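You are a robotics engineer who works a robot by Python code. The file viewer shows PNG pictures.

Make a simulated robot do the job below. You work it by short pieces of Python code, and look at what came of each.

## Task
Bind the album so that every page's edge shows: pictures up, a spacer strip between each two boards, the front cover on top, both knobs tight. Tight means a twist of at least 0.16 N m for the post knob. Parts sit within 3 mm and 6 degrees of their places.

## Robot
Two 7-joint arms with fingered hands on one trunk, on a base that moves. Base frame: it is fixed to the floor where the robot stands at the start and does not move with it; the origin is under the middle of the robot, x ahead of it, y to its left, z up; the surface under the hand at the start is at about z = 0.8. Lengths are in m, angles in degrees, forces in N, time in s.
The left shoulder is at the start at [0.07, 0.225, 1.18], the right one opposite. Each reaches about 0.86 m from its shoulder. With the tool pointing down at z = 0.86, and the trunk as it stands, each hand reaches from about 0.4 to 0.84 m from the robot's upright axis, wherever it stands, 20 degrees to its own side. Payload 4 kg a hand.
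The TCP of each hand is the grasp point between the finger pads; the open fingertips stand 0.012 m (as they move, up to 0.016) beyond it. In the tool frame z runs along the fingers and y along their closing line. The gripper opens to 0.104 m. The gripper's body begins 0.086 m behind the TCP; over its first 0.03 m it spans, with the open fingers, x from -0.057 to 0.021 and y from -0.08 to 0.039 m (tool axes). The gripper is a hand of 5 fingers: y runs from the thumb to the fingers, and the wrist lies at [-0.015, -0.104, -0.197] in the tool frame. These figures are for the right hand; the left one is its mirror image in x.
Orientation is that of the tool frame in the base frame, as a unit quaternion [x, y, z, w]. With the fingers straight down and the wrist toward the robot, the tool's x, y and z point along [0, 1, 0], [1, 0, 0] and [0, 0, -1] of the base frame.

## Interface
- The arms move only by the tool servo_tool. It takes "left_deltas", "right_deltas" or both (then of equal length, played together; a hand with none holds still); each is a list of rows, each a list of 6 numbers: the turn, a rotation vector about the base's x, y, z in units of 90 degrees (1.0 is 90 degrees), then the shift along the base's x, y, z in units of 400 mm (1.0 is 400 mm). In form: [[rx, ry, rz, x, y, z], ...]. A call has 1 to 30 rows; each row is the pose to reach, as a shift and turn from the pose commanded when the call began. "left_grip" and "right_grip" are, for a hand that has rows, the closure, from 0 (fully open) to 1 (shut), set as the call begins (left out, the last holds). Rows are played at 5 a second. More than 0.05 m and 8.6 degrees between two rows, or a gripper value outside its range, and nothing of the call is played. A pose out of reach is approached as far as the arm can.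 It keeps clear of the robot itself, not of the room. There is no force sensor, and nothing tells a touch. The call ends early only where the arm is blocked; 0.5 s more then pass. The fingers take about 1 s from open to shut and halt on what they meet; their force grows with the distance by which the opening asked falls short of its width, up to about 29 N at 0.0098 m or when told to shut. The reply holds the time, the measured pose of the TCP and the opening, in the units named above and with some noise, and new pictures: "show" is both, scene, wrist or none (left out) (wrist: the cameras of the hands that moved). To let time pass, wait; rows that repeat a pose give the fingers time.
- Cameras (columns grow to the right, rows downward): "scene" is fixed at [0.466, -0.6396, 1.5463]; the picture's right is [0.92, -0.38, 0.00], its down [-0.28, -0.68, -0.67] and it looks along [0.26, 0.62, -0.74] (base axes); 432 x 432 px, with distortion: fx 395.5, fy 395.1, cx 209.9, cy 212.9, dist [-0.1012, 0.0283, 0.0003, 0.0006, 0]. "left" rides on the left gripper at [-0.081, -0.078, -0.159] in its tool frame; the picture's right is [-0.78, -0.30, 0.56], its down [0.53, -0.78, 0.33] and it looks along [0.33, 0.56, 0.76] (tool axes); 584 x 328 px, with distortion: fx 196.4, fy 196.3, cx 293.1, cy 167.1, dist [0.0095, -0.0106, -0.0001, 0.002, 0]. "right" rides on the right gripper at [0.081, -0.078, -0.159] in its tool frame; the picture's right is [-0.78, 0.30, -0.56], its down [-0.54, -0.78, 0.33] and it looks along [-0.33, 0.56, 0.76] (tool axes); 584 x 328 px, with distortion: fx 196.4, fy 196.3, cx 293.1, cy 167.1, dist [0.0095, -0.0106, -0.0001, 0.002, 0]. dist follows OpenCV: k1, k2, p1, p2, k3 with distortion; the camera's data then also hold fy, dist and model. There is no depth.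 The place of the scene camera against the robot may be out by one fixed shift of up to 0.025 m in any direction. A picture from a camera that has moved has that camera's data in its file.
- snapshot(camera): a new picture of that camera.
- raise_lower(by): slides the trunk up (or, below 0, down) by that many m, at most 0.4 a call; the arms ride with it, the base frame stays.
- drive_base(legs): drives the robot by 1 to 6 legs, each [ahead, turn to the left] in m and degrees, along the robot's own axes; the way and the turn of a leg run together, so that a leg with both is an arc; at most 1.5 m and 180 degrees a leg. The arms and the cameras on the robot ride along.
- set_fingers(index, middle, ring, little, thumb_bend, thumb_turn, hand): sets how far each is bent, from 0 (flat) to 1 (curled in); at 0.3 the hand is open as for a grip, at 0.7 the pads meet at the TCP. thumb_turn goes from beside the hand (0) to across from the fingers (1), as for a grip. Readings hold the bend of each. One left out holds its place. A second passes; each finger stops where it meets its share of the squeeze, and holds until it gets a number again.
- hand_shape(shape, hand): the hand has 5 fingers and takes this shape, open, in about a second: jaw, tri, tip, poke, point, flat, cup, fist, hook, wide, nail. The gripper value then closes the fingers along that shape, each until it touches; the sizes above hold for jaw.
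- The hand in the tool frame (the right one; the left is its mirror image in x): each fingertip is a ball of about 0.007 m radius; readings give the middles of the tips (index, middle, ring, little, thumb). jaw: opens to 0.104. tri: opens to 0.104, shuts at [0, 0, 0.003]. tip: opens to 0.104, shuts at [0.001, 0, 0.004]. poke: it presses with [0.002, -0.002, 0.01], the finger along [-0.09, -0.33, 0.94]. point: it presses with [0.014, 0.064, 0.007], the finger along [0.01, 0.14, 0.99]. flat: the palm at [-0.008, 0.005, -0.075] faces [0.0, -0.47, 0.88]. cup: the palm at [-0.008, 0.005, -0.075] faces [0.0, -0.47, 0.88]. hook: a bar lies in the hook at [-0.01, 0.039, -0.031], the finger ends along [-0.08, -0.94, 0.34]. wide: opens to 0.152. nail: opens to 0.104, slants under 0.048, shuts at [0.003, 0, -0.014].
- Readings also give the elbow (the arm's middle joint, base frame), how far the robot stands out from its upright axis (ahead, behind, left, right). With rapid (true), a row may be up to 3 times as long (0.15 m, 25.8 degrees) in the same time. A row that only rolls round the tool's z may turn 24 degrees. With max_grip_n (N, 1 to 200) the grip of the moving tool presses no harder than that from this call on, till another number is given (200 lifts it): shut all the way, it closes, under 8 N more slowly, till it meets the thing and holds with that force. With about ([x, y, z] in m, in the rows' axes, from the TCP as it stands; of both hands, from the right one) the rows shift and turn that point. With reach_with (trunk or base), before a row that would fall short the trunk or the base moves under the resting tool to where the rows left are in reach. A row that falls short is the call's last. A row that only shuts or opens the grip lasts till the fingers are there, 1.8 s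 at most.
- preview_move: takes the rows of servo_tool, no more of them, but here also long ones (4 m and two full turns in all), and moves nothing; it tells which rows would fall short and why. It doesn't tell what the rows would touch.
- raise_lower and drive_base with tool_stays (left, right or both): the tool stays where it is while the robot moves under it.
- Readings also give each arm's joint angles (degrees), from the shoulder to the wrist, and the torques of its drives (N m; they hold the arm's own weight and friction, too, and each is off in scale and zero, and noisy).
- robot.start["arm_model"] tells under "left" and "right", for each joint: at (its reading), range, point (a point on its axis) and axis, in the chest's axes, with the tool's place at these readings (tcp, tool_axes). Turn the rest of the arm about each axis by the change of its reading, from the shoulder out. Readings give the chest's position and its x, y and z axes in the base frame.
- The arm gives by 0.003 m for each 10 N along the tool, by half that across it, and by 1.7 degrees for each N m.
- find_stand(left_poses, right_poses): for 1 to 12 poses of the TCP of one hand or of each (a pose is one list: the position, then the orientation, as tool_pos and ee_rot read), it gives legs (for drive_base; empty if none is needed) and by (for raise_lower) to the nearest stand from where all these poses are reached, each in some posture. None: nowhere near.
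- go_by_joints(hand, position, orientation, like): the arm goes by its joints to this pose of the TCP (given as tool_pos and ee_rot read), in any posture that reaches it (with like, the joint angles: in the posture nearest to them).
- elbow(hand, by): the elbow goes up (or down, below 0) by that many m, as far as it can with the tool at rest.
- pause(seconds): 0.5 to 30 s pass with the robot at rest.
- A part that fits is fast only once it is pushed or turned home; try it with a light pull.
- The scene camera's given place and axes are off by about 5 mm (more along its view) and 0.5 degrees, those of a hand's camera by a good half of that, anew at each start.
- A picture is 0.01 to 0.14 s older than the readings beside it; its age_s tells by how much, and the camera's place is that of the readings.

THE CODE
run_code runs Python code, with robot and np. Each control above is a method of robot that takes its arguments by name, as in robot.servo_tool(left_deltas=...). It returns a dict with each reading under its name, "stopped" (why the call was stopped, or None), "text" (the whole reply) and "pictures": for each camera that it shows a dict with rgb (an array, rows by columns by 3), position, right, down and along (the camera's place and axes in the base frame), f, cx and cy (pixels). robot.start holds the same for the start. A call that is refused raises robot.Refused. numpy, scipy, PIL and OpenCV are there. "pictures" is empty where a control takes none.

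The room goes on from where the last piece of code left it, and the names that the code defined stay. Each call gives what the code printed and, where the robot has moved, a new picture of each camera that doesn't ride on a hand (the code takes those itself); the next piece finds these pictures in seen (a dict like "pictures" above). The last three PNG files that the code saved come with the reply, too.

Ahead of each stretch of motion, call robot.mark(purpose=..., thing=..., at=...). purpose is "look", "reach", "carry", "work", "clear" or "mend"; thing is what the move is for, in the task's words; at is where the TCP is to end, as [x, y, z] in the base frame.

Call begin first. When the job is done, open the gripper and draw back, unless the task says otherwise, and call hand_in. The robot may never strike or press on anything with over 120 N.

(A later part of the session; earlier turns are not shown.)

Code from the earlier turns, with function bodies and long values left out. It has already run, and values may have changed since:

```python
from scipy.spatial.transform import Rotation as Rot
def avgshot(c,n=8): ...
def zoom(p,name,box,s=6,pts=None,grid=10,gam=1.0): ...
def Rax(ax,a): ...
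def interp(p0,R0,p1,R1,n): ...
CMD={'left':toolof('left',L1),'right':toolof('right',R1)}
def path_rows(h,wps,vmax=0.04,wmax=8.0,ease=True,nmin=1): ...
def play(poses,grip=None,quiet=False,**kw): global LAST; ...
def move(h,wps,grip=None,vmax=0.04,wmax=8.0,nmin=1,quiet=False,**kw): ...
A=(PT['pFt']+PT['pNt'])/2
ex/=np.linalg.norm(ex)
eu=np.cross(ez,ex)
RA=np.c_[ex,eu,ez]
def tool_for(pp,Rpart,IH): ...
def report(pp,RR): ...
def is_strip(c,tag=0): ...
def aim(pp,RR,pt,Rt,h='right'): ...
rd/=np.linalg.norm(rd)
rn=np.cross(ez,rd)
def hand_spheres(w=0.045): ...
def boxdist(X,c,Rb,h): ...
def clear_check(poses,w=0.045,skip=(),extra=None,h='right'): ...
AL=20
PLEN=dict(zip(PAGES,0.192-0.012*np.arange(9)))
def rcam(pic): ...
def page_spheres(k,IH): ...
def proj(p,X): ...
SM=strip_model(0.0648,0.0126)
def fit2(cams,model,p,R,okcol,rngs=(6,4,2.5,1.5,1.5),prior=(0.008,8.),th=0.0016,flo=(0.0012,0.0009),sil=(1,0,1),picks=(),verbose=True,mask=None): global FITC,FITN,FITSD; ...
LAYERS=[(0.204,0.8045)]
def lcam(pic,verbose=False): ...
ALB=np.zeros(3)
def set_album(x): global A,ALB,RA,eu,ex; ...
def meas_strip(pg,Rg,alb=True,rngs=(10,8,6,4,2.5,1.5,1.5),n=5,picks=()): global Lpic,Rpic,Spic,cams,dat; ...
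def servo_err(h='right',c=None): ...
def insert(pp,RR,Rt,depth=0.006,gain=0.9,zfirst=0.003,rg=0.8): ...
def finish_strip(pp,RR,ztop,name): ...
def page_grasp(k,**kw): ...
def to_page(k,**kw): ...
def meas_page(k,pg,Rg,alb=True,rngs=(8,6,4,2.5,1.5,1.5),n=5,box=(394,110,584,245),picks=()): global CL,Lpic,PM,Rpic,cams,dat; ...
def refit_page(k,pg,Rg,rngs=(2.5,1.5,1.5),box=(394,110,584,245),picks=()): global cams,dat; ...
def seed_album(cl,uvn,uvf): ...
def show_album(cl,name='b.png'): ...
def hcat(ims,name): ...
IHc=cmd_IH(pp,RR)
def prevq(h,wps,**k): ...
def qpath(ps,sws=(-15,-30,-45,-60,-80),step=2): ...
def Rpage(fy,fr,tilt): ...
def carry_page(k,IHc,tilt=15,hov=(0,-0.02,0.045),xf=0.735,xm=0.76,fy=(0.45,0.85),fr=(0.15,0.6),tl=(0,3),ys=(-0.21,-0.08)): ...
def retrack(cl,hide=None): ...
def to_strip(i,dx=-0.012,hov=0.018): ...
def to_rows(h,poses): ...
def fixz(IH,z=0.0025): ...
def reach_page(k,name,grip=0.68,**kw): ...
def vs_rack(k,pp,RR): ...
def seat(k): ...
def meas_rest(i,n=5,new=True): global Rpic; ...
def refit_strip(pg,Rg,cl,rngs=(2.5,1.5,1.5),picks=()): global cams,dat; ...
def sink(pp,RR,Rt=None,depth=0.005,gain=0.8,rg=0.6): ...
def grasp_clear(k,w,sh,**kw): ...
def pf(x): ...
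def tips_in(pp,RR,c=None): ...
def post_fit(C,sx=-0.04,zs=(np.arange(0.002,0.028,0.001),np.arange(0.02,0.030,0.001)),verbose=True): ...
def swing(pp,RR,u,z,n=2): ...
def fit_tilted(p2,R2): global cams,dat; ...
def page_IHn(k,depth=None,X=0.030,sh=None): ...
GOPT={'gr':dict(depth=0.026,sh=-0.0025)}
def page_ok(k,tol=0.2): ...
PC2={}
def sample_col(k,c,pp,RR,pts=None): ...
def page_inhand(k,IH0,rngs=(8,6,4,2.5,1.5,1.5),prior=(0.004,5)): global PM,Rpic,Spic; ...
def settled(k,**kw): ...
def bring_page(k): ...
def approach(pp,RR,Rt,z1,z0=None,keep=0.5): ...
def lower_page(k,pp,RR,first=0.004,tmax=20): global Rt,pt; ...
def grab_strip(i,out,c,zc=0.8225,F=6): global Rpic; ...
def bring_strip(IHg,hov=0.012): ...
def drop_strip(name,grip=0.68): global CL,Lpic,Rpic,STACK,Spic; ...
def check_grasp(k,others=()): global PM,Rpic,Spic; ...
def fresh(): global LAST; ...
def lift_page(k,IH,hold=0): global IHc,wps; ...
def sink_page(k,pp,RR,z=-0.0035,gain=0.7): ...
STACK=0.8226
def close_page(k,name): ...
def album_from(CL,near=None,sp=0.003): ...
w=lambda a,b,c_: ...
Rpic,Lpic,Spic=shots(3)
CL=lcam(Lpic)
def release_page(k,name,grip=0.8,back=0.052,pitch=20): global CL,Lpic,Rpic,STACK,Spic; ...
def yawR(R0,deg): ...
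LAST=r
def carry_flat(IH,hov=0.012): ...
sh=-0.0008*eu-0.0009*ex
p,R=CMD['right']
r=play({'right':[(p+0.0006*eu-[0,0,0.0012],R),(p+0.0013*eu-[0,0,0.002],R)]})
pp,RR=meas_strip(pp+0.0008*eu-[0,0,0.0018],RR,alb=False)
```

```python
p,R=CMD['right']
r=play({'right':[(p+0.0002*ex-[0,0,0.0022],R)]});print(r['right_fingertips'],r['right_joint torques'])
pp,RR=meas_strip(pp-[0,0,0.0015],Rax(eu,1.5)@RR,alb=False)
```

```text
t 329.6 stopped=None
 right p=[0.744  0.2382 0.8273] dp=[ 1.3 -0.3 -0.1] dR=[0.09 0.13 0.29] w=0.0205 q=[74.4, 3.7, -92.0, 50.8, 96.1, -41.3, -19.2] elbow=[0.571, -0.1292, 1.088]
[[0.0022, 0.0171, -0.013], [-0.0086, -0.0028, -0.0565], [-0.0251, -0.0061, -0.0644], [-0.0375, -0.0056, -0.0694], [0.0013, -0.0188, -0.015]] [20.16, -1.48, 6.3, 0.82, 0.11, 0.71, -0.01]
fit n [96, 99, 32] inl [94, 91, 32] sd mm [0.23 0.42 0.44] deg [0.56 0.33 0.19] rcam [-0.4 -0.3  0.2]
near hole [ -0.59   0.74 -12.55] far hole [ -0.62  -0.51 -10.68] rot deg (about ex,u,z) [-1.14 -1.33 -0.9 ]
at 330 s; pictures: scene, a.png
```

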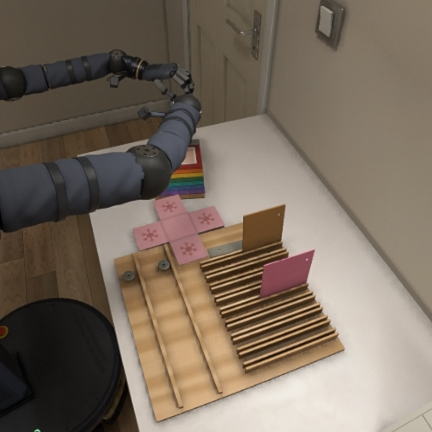

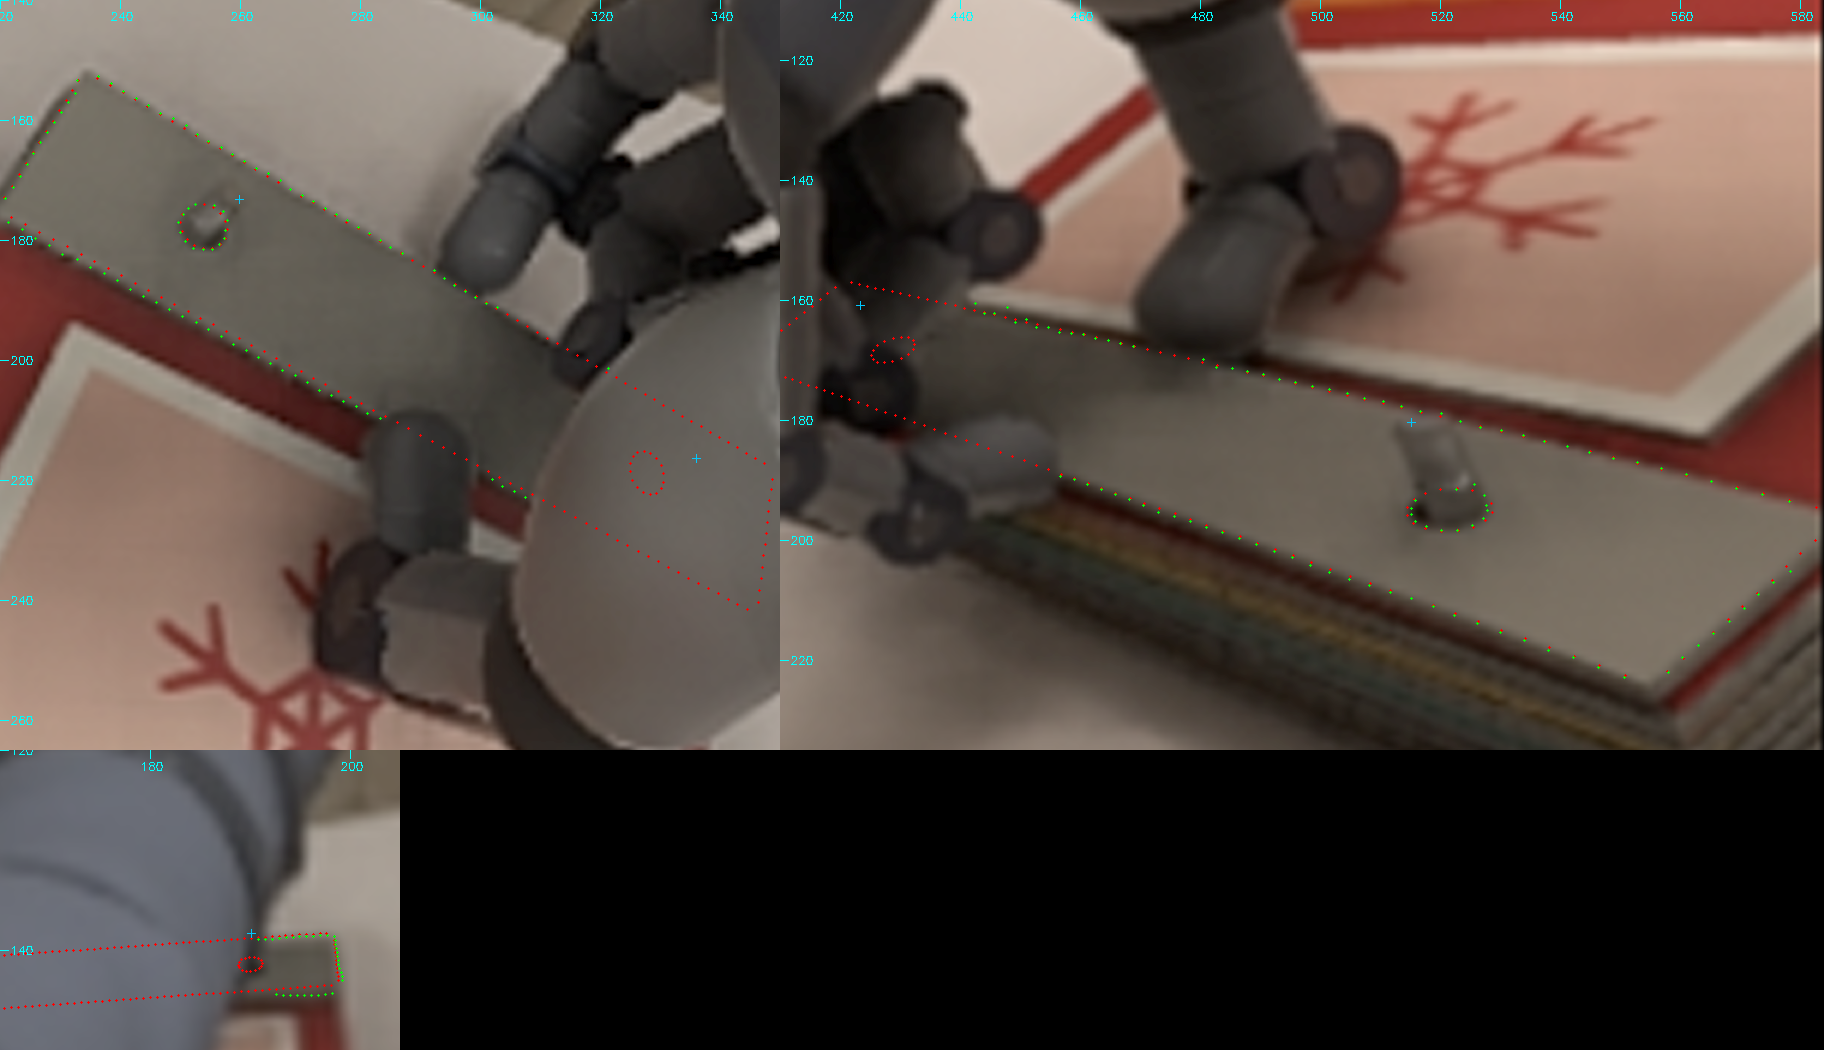

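```python
drop_strip('spacer strip 8',grip=0.69);print(LAST['right_fingertips'])
pp,RR,d=fit2([rcam(Rpic),CL],SM,np.r_[A[:2],STACK],RA,is_strip,rngs=(3,2,1.5),prior=(0.002,1.5),th=0.002,flo=(0.001,0.0007));report(pp,RR);print(pp[2],STACK)
```

```text
t 330.7 stopped=None
 right p=[0.7439 0.2384 0.8275] dp=[ 1.2 -0.1  0.1] dR=[-0.02  0.15  0.3 ] w=0.0333 q=[74.4, 3.6, -92.0, 50.8, 96.0, -41.3, -19.2] elbow=[0.571, -0.1292, 1.088]
[[0.0023, 0.0229, -0.0133], [-0.0086, -0.0028, -0.0565], [-0.0251, -0.0061, -0.0644], [-0.0375, -0.0056, -0.0694], [0.0024, -0.0256, -0.0152]]
fit n [111, 114] inl [106, 99] sd mm [0.22 0.36 0.36] deg [0.51 0.24 0.14] rcam [-0.3  0.3 -0. ]
near hole [ -0.22   0.07 -14.97] far hole [ -0.23  -1.17 -15.13] rot deg (about ex,u,z) [-2.16  0.14 -0.89]
0.8325711607876103 0.8329
at 331 s; pictures: scene, a.png
```

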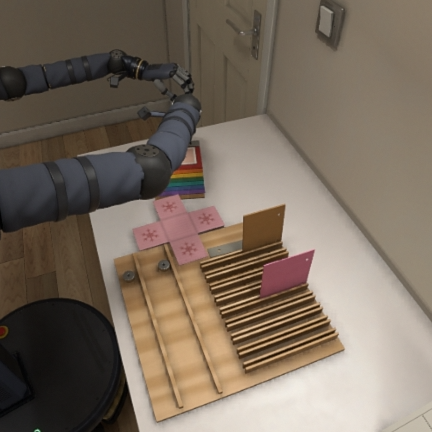

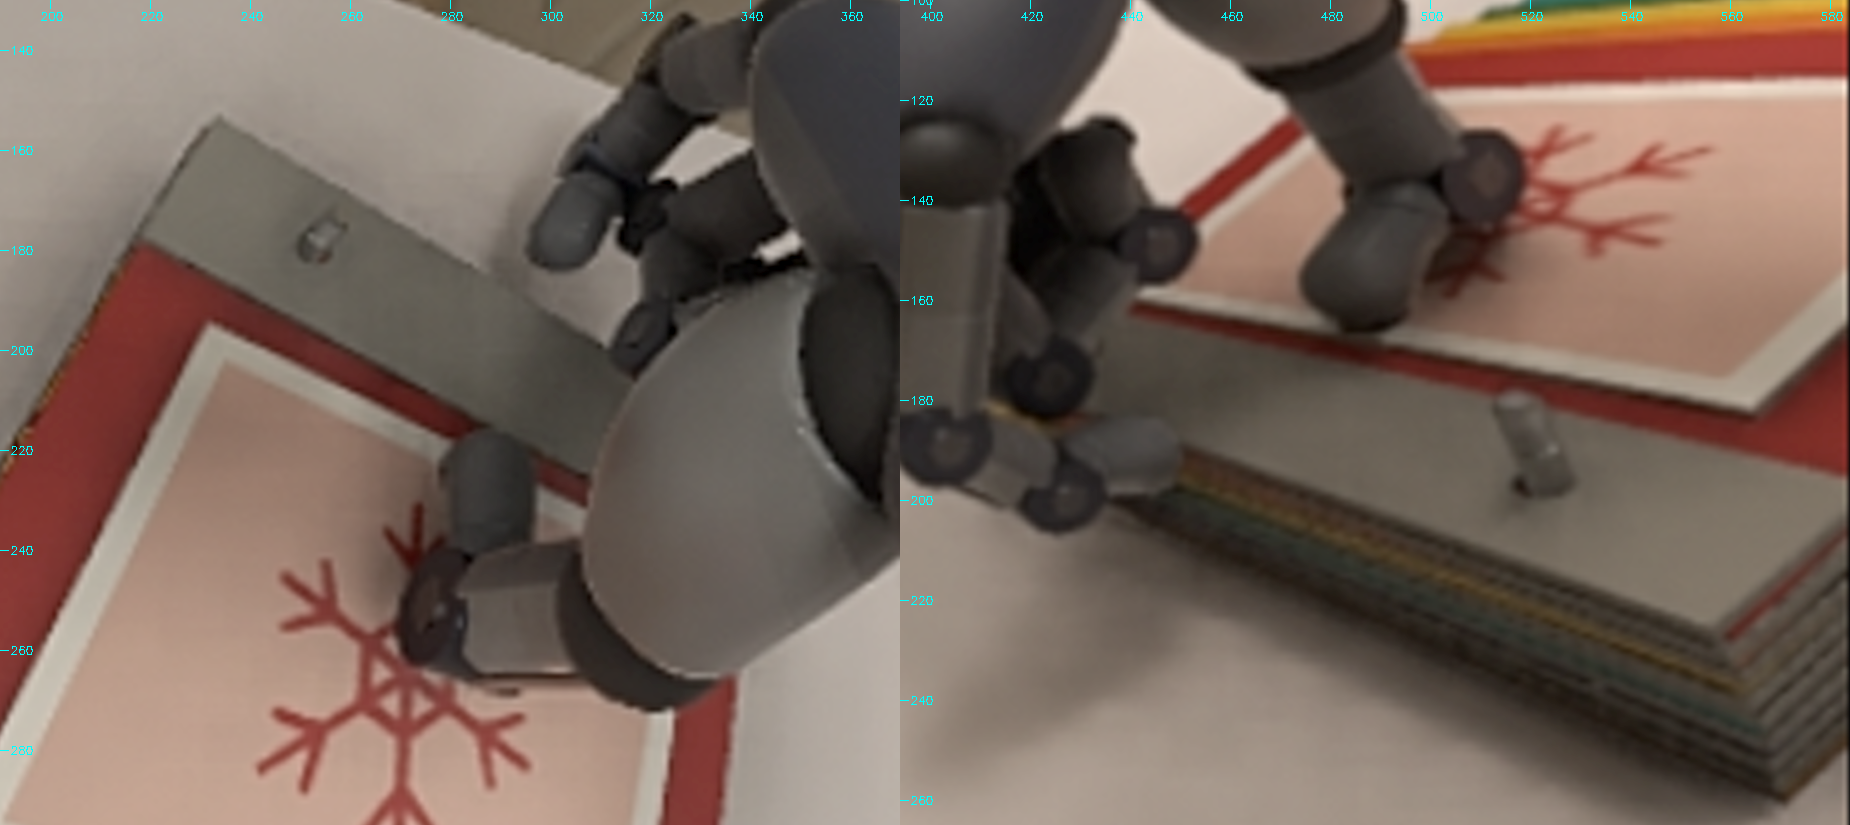

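```python
print(GOPT,AL)
def stack_boxes(layers):
    B={}
    for i,(ln,top) in enumerate(layers):
        c_=A+eu*(0.013-ln/2);B['b%d'%i]=(np.r_[c_[:2],top-0.0023-0.004],RA.T,np.array([0.065,ln/2,0.004]))
        y0,y1=0.013-ln+0.0175,-0.019;c_=A+eu*(y0+y1)/2;B['p%d'%i]=(np.r_[c_[:2],top-0.002],RA.T,np.array([0.0502,(y1-y0)/2,0.002]))
    return B
def hm2(pose,w,layers):
    Sp=hand_spheres(w);X=pose[0]+Sp[:,:3]@pose[1].T
    o=[((boxdist(X,b[0],b[1].T,b[2])-Sp[:,3]),k) for k,b in stack_boxes(layers).items()];d,k=min(o,key=lambda x:x[0].min());return round(d.min()*1000,1),k,int(d.argmin())
L2=[(l,t+0.0004) for l,t in LAYERS]
for k,lay in(('pi',L2),('cov',L2+[(0.108,L2[-1][1]+0.004)])):
  for dep in(0.029,0.022,0.016,0.012):
    IHx=settled(k,sh=0,depth=dep);G=np.array([0.03,0.013-PLEN[k]+dep,0]);p0,R0=page_IHn(k,sh=0,depth=dep);R2=R0@Rot.from_rotvec(np.radians([-3.5,2,1.5])).as_matrix();IHx=(p0+R0@G-R2@G,R2)
    print(k,dep,[(t,z,hm2(tool_for(A+[0,0,z/1000],RA@Rax([1,0,0],-t),IHx),0.003,lay)) for t,z in((17,-4),(19,-4),(21,-4),(21,-8))])
```

```text
{'gr': {'depth': 0.026, 'sh': -0.0025}, 'ye': {'depth': 0.026, 'sh': 0.005}} 20
pi 0.029 [(17, -4, (np.float64(-4.7), 'b7', 6)), (19, -4, (np.float64(-1.1), 'b7', 6)), (21, -4, (np.float64(2.5), 'b7', 6)), (21, -8, (np.float64(-1.5), 'b7', 6))]
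pi 0.022 [(17, -4, (np.float64(-1.8), 'b7', 6)), (19, -4, (np.float64(1.8), 'b7', 6)), (21, -4, (np.float64(5.5), 'b7', 6)), (21, -8, (np.float64(1.7), 'b7', 6))]
pi 0.016 [(17, -4, (np.float64(1.7), 'b7', 2)), (19, -4, (np.float64(5.4), 'b7', 2)), (21, -4, (np.float64(9.1), 'b7', 2)), (21, -8, (np.float64(5.3), 'b7', 2))]
pi 0.012 [(17, -4, (np.float64(4.3), 'b6', 6)), (19, -4, (np.float64(8.0), 'b7', 2)), (21, -4, (np.float64(11.6), 'b7', 2)), (21, -8, (np.float64(8.0), 'b7', 2))]
cov 0.029 [(17, -4, (np.float64(-12.3), 'b8', 6)), (19, -4, (np.float64(-9.0), 'b8', 6)), (21, -4, (np.float64(-5.8), 'b8', 6)), (21, -8, (np.float64(-9.8), 'b8', 6))]
cov 0.022 [(17, -4, (np.float64(-8.4), 'b8', 2)), (19, -4, (np.float64(-5.1), 'b8', 2)), (21, -4, (np.float64(-1.8), 'b8', 2)), (21, -8, (np.float64(-5.8), 'b8', 2))]
cov 0.016 [(17, -4, (np.float64(-4.5), 'b7', 6)), (19, -4, (np.float64(-1.5), 'b8', 2)), (21, -4, (np.float64(1.5), 'b8', 2)), (21, -8, (np.float64(-1.9), 'b8', 2))]
cov 0.012 [(17, -4, (np.float64(-3.0), 'b7', 6)), (19, -4, (np.float64(0.7), 'b7', 6)), (21, -4, (np.float64(4.5), 'b7', 6)), (21, -8, (np.float64(0.5), 'b7', 6))]
at 331 s; pictures: none, as the robot has not moved
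```

```python
GOPT['pi']={'depth':0.023}
w=to_page('pi');p,R=CMD['right']
w[0]=(p+[0,0,0.025],R);w[1]=(p+[-0.008,-0.04,0.065],w[1][1])
print(prevq('right',w));clear_check(path_rows('right',w)[4:-3],0.033)
robot.mark(purpose='reach',thing='pink page',at=w[-1][0].tolist())
r=move('right',w[:3])
r=robot.hand_shape(shape='jaw',hand='right');LAST=r
ps=path_rows('right',w[3:]);ps=ps[:-2]+interp(*ps[-3],*ps[-1],4)
r=play({'right':ps},{'right':0.68})
p2,R2=check_grasp('pi');retrack(lcam(avgshot('left',5)))
```

```text
(True, 26, 'every row is in reach')
clear {'pi': (0.034, 18)}
t 333.6 stopped=None
 right p=[0.7009 0.0503 0.9911] dp=[0.9 0.3 1.1] dR=[-0.02  0.08  0.08] w=0.0315 q=[82.0, 28.9, -93.9, 121.2, 17.6, -101.5, 99.2] elbow=[0.5777, -0.2716, 1.1395]
t 338.7 stopped=None
 right p=[ 0.7558 -0.2979  0.9011] dp=[ 1.8 -0.4 -1.2] dR=[-0.15  0.3  -0.03] w=0.0328 q=[7.1, 36.7, -26.4, 108.2, -46.3, -92.3, 152.7] elbow=[0.3485, -0.3654, 0.9159]
fit n [120, 79] inl [111, 59] sd mm [0.55 0.4  0.48] deg [0.36 0.3  0.24] rcam [ 0.1 -0.  -0. ]
pi vs map [ 2.5  0.2 -1.1] [-1.   0.4 -0.4]
 tips (up, from free end, off face) [[35.6, 26.6, -28.2], [20.4, 20.0, -29.4], [6.1, 10.8, -31.0], [-3.3, -6.5, -33.9], [23.5, 26.1, 20.2]]
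album mm [13.26 -1.45] deg -2.64 sd [0.22 0.18] {'p0-1': (-0.1, 10), 'p0+1': (-0.22, 10), 't0': (-0.12, 7), 'p1-1': (0.03, 4), 'p1+1': (0.62, 11), 't1': (-0.58, 7), 'edge': (-0.04, 47)}
at 339 s; pictures: scene, a.png
```

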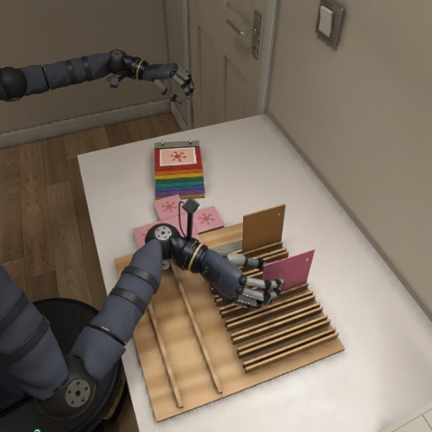

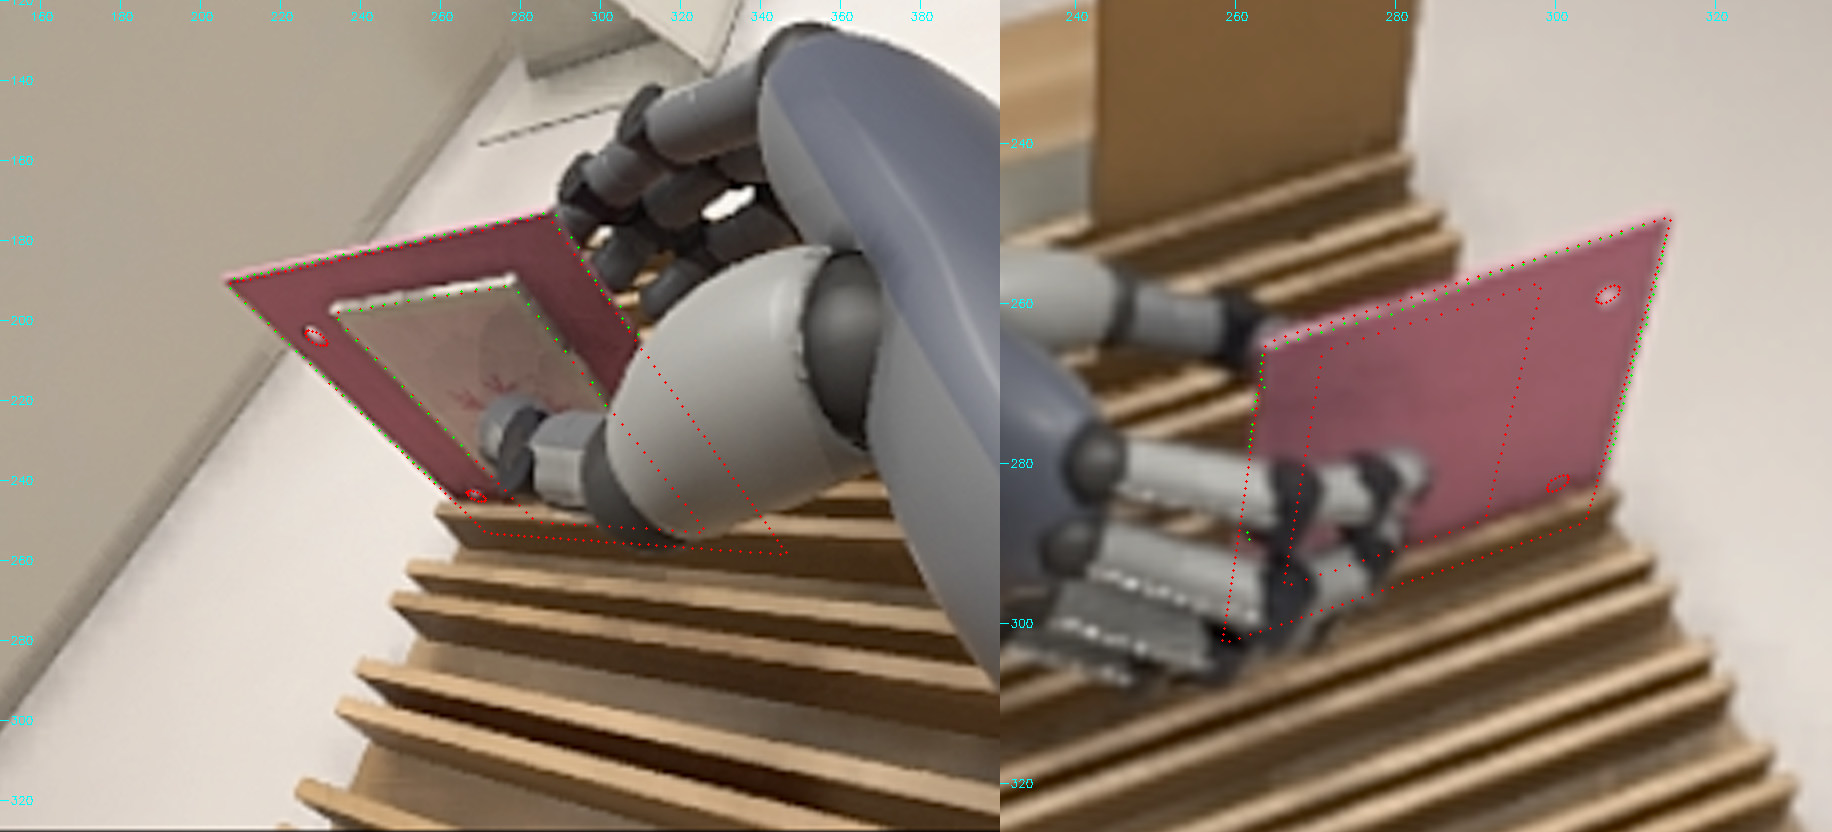

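```python
p,R=CMD['right']
r=play({'right':[(p-0.0025*rd+0.003*rn+[0,0,0.001],R)]})
close_page('pi','pink page')
def settled(k,**kw):
    p,R=page_IHn(k,**kw);dep=GOPT.get(k,{}).get('depth',0.029);G=np.array([0.03,0.013+dep-PLEN[k],0]);R2=R@Rot.from_rotvec(np.radians([-2.5,2.5,1.5])).as_matrix();return p+R@G-R2@G,R2
pp,RR,IH=lift_page('pi',settled('pi',sh=0))
```

```text
t 339.3 stopped=None
 right p=[ 0.7526 -0.2942  0.9033] dp=[1.  0.2 0. ] dR=[ 0.01  0.28 -0.06] w=0.0328 q=[6.9, 36.4, -26.5, 109.0, -46.6, -93.0, 152.2] elbow=[0.3462, -0.3656, 0.9115]
t 341.0 stopped=None
 right p=[ 0.7526 -0.2947  0.9032] dp=[ 1.  -0.3 -0.1] dR=[ 0.01  0.28 -0.06] w=0.0000 q=[6.9, 36.5, -26.5, 109.0, -46.6, -93.0, 152.3] elbow=[0.3462, -0.3656, 0.9115]
[[0.0063, 0.008, 0.0043], [-0.0106, 0.0057, 0.0038], [-0.0278, 0.0035, 0.0005], [-0.0431, 0.004, -0.0117], [0.0009, -0.0069, 0.0032]]
t 342.2 stopped=None
 right p=[ 0.7521 -0.2937  0.9376] dp=[ 0.5  0.7 -0.7] dR=[-0.08  0.28 -0.13] w=0.0000 q=[8.8, 37.6, -25.5, 113.5, -44.6, -95.8, 147.4] elbow=[0.3559, -0.3675, 0.9208]
[[0.0076, 0.0083, 0.0043], [-0.0106, 0.0057, 0.0038], [-0.0273, 0.0028, 0.0012], [-0.0431, 0.004, -0.0117], [0.0022, -0.006, 0.0038]]
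fit n [191, 129] inl [184, 99] sd mm [0.47 0.36 0.52] deg [0.16 0.21 0.18] rcam [0.2 0.1 0. ]
in hand vs guess: grip pt mm [1.6 4.7 5.4] rot(page axes) [ 0.1  0.3 -3.3]
vs rack [ 2.  -2.3 37. ] [ 2.6 -1.5 -2.5]
clear {'cov': (0.038, 13)}
clear {'cov': (0.023, 8), 'slots': (0.028, 0)}
(True, 21, 'every row is in reach')
at 342 s; pictures: scene, a.png
```

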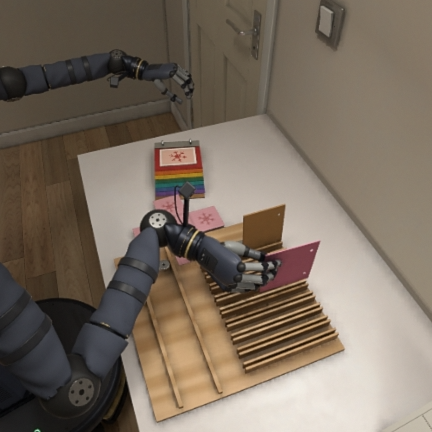

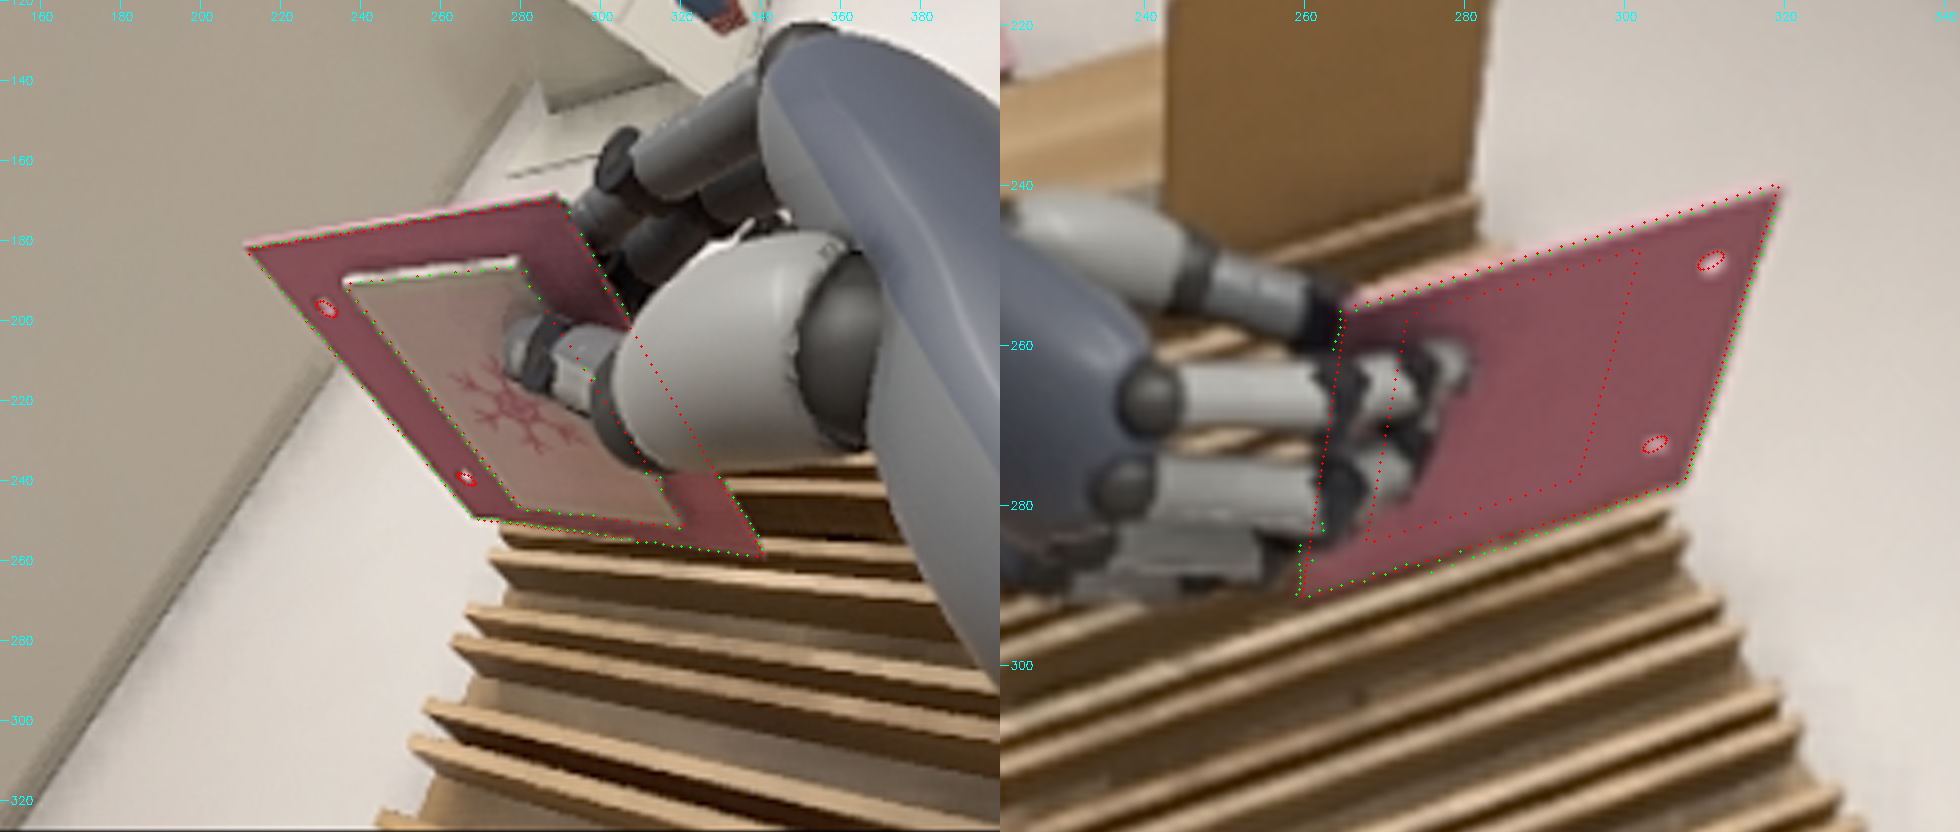

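```python
wps=carry_page('pi',IHc,tilt=18,hov=(0,-0.02,0.04));ps=path_rows('right',wps)
clear_check(ps,0.002);clear_check(ps,0,extra=page_spheres('pi',IHc));ok=prevq('right',wps);print(ok)
PC2['pi']=[(190,110,130),(110,60,70)]
if ok[0]: pp,RR=bring_page('pi')
```

```text
clear {'cov': (0.038, 13)}
clear {'cov': (0.023, 8), 'slots': (0.028, 0), 'pNt': (0.036, 20), 'pFt': (0.036, 20)}
(True, 21, 'every row is in reach')
t 346.8 stopped=None
 right p=[0.7467 0.1452 0.9111] dp=[ 1.9  3.9 -0.8] dR=[-0.1  -0.19  0.08] w=0.0000 q=[48.9, 11.9, -35.2, 77.8, 56.7, -90.7, 131.3] elbow=[0.5198, -0.1946, 0.9777]
[[0.0069, 0.0081, 0.0041], [-0.0121, 0.0052, 0.0039], [-0.0279, 0.0024, -0.0001], [-0.0431, 0.004, -0.0117], [0.001, -0.0058, 0.003]]
fit n [196, 187] inl [184, 165] sd mm [0.2  0.4  0.23] deg [0.13 0.09 0.1 ] rcam [-0.7 -0.1  0.3]
near hole [ -0.73 -20.74  28.91] far hole [ -0.81 -17.63  30.74] rot deg (about ex,u,z) [-23.98  -1.76   1.92]
at 347 s; pictures: scene, a.png
```

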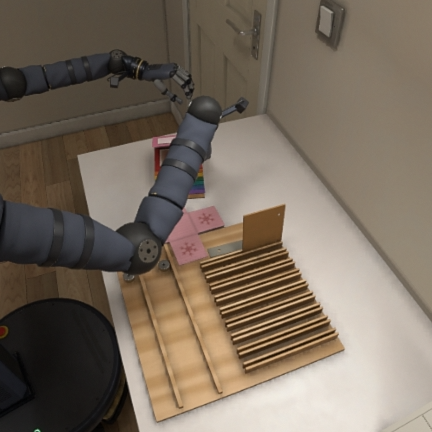

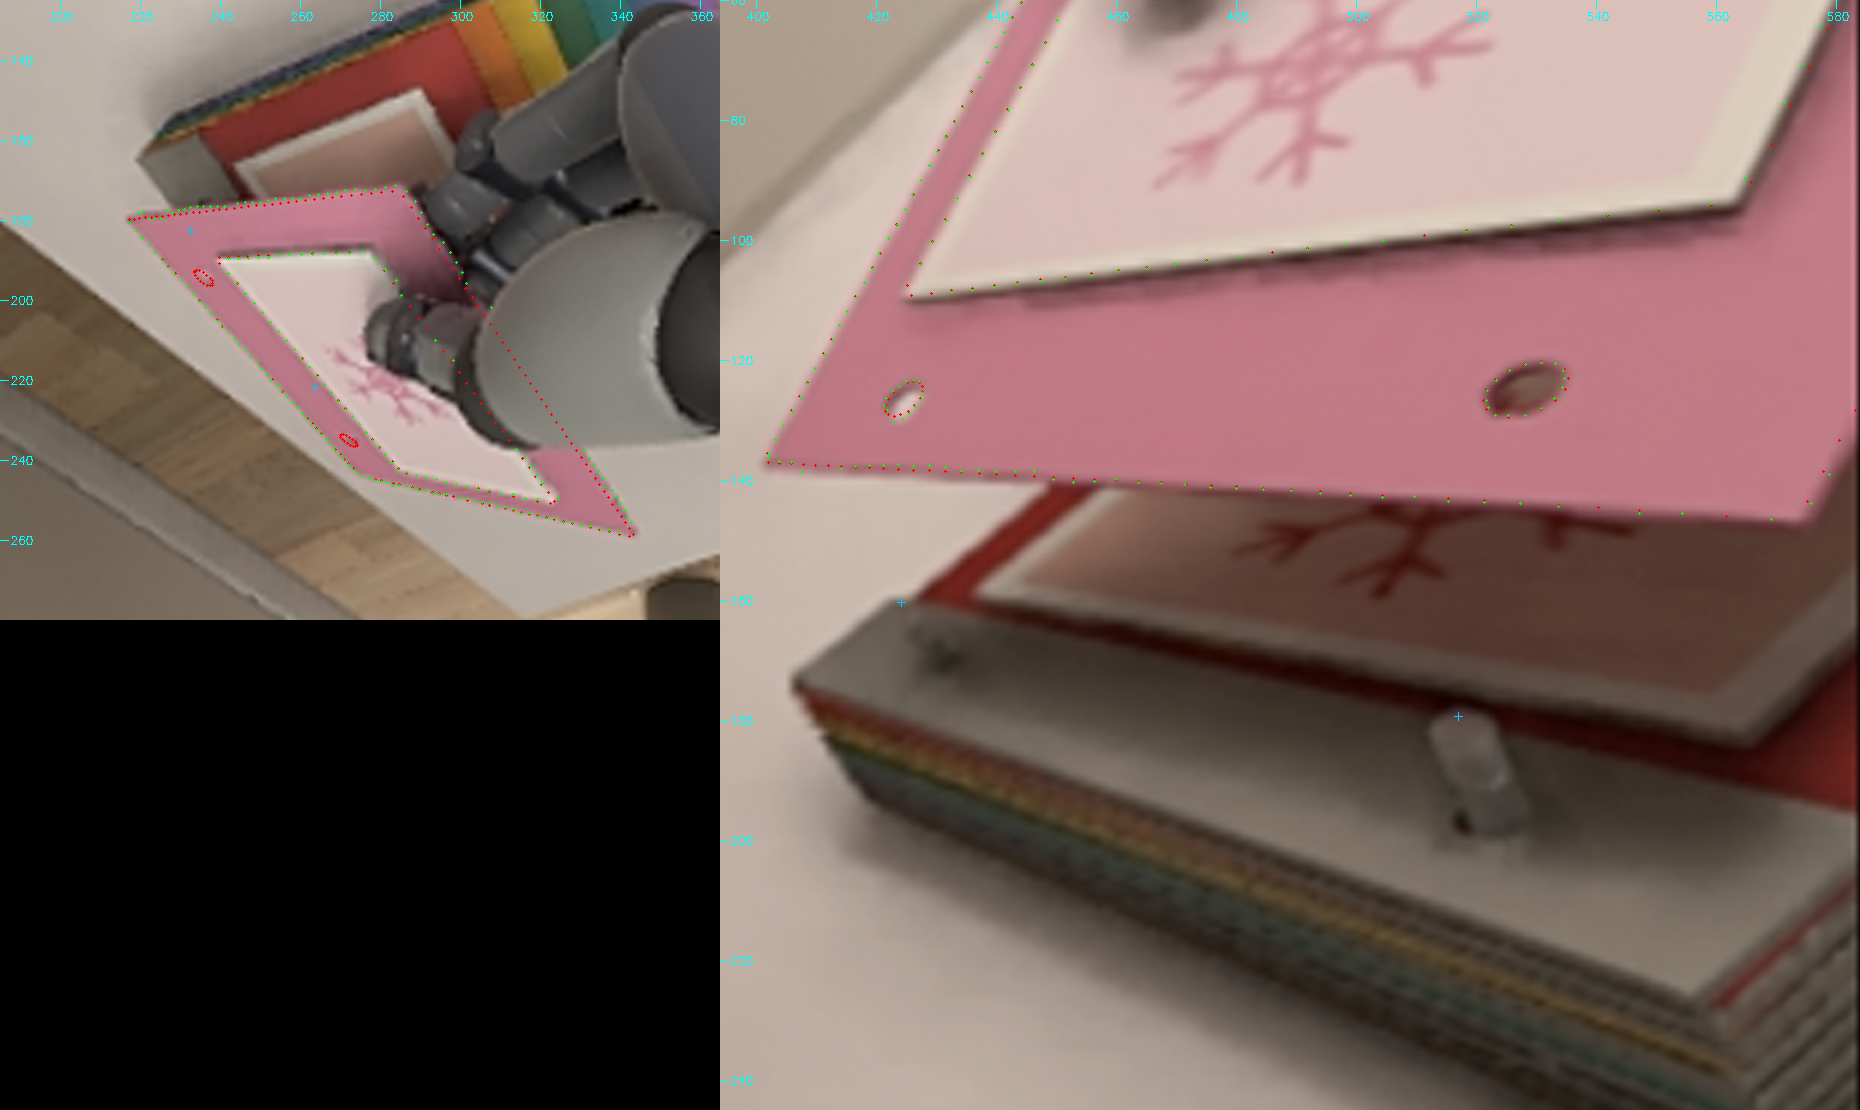

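```python
for z in(-0.0035,-0.006):
    for t in(20,22,24,26):
        tg=aim(pp,RR,np.r_[A[:2],A[2]+z],RA@Rax([1,0,0],-t));e=servo_err('right');tg=(tg[0]+e,tg[1]);print(z,t,hm2(tg,0.003,L2),hm2(tg,0.015,L2))
Lp=avgshot('left',10);cl=lcam(Lp,True)
ring=lambda c0,r,z:np.array([c0+[r*np.cos(a),r*np.sin(a),z] for a in np.arange(12)*np.pi/6])
P_=np.vstack([ring(A+s*0.04*ex,r,z) for s in(-1,1) for r,z in((0.002,0),(0.0025,-0.0075),(0.0025,-0.0147))])
hcat([zoom(Lp,None,(410,150,450,190),20,pts=proj(cl,P_),gam=.6,grid=10),zoom(Lp,None,(500,168,540,208),20,pts=proj(cl,P_),gam=.6,grid=10)],'a.png')
```

```text
-0.0035 20 (np.float64(5.1), 'b7', 6) (np.float64(2.9), 'b7', 6)
-0.0035 22 (np.float64(8.9), 'b7', 6) (np.float64(6.7), 'b7', 6)
-0.0035 24 (np.float64(12.8), 'b7', 6) (np.float64(10.6), 'b7', 6)
-0.0035 26 (np.float64(16.7), 'b7', 6) (np.float64(14.5), 'b7', 6)
-0.006 20 (np.float64(2.7), 'b7', 6) (np.float64(0.7), 'b7', 6)
-0.006 22 (np.float64(6.5), 'b7', 6) (np.float64(4.4), 'b7', 6)
-0.006 24 (np.float64(10.4), 'b7', 6) (np.float64(8.2), 'b7', 6)
-0.006 26 (np.float64(14.2), 'b7', 6) (np.float64(12.0), 'b7', 6)
bg 7 [ 0.04  0.02 -0.09] [-0.19  0.19  0.25] res 2.0
at 347 s; pictures: a.png
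```

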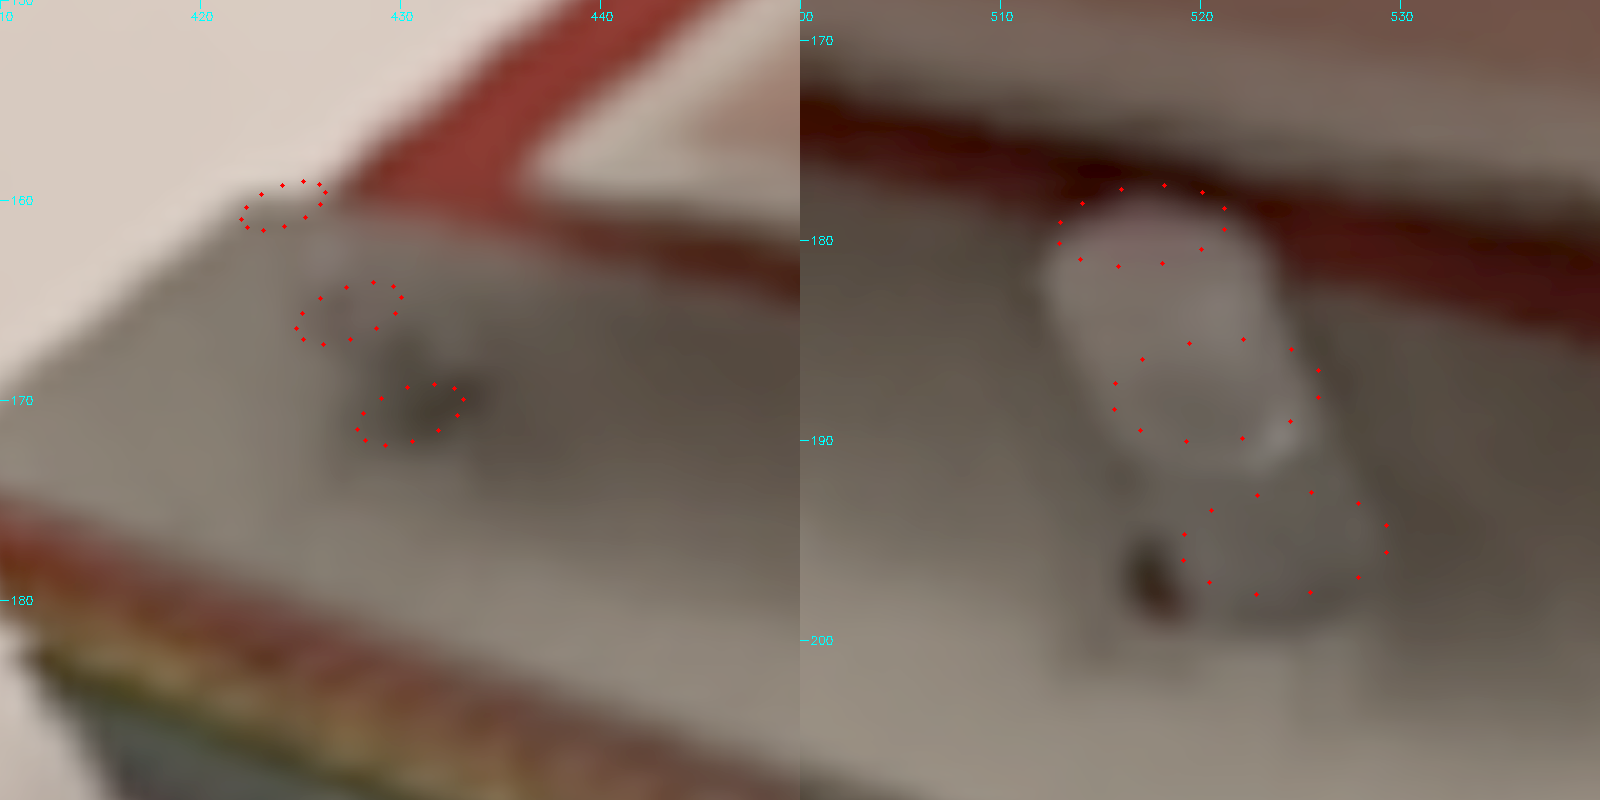

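```python
set_album(ALB+[-0.00045,0.0004,0]);print(A)
Rt=RA@Rax([1,0,0],-20);r=approach(pp,RR,Rt,0.006,0.013,keep=0.35);print(r['right_fingertips'])
pp,RR=meas_page('pi',A+[0,0,0.006],Rt,alb=False)
```

```text
[0.7414 0.2391 0.8476]
servo err [ 1.1  4.  -1.4]
(0.01324335438884749, 'layer7', 6, 0)
t 348.2 stopped=None
 right p=[0.75   0.1606 0.8807] dp=[ 1.4  0.7 -0.6] dR=[-0.33 -0.19  0.01] w=0.0000 q=[45.2, 10.1, -34.4, 74.9, 55.3, -83.7, 129.7] elbow=[0.507, -0.1882, 0.9609]
[[0.0069, 0.0081, 0.0041], [-0.0121, 0.0052, 0.0039], [-0.0279, 0.0024, -0.0001], [-0.0431, 0.004, -0.0117], [0.001, -0.0058, 0.003]]
fit n [192, 183] inl [178, 163] sd mm [0.21 0.34 0.27] deg [0.13 0.1  0.1 ] rcam [-0.5  0.5  0. ]
near hole [1.03 0.55 5.33] far hole [1.03 0.49 5.08] rot deg (about ex,u,z) [-20.31   0.19  -0.01]
at 348 s; pictures: scene, a.png
```

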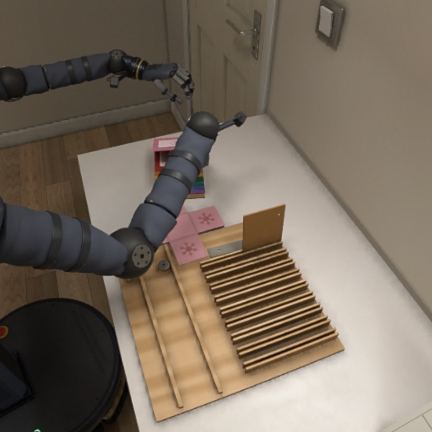

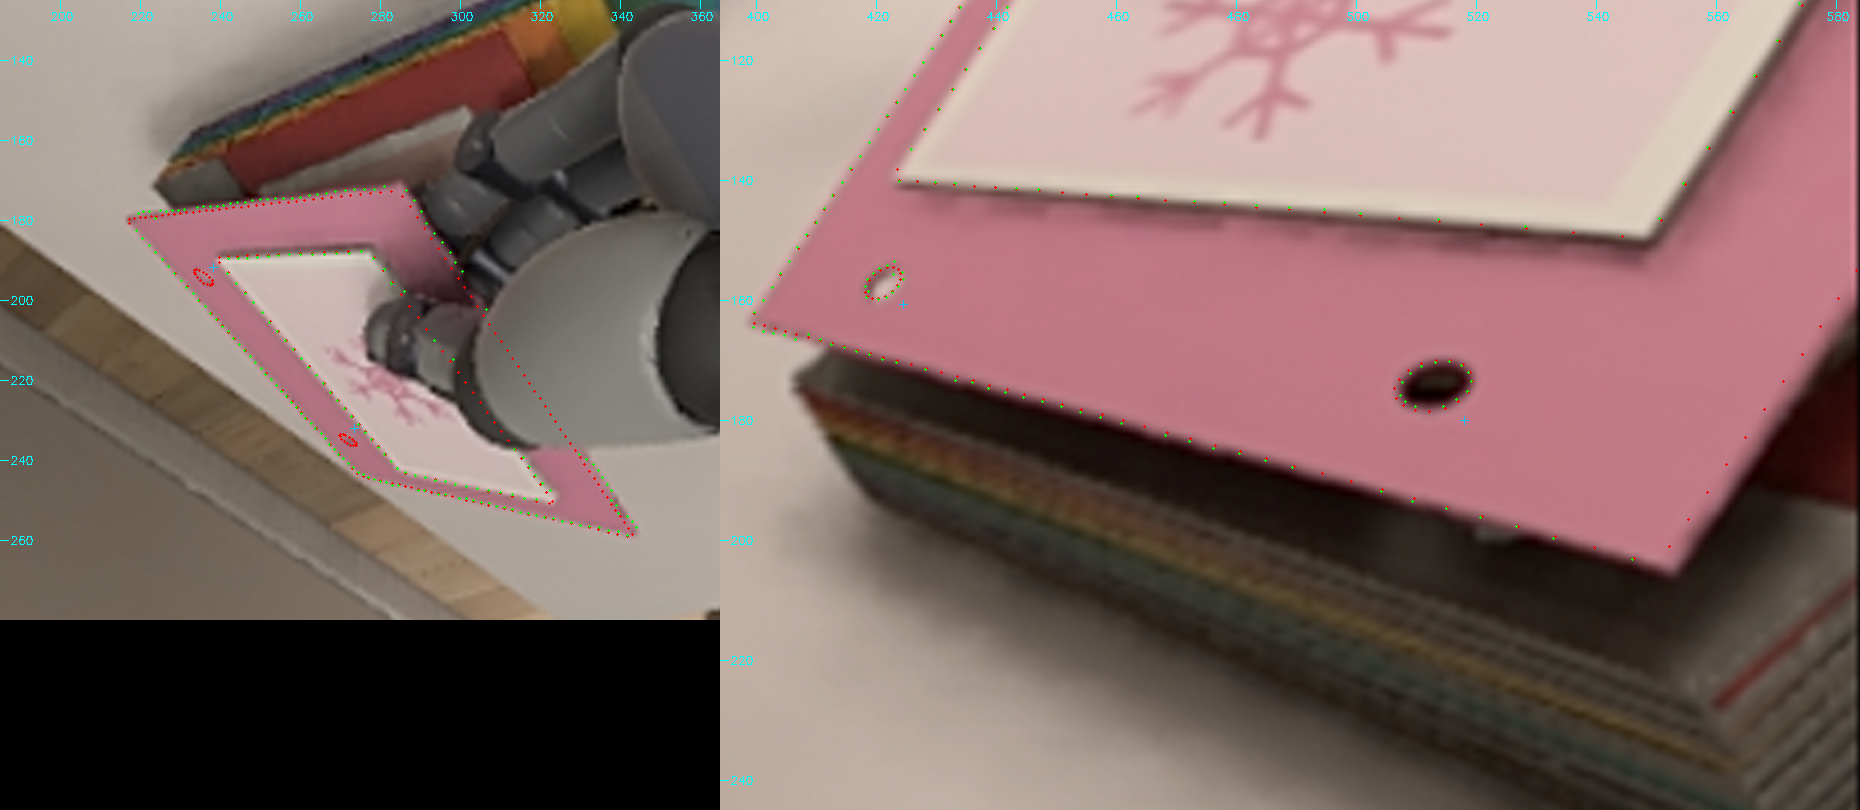

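```python
pt=A+0.00027*eu+[0,0,0.0032];Rt=RA@Rax([1,0,0],-20.3);t=aim(pp,RR,pt,Rt)
r=play({'right':[t]});print(r['right_fingertips'])
pp,RR=meas_page('pi',pt,Rt,alb=False)
```

```text
t 348.7 stopped=None
 right p=[0.7486 0.1603 0.88  ] dp=[1.1 0.3 0.6] dR=[-0.27 -0.04 -0.19] w=0.0000 q=[45.0, 10.2, -34.5, 75.2, 55.2, -83.7, 129.8] elbow=[0.5059, -0.1883, 0.9627]
[[0.0069, 0.0081, 0.0041], [-0.01, 0.0052, 0.0045], [-0.0287, 0.0032, 0.001], [-0.0431, 0.004, -0.0117], [0.001, -0.0058, 0.003]]
fit n [193, 174] inl [180, 156] sd mm [0.21 0.35 0.27] deg [0.14 0.1  0.1 ] rcam [-0.1 -0.1  0.4]
near hole [0.7  0.57 3.64] far hole [0.68 0.13 4.92] rot deg (about ex,u,z) [-19.94  -0.86  -0.48]
at 349 s; pictures: scene, a.png
```

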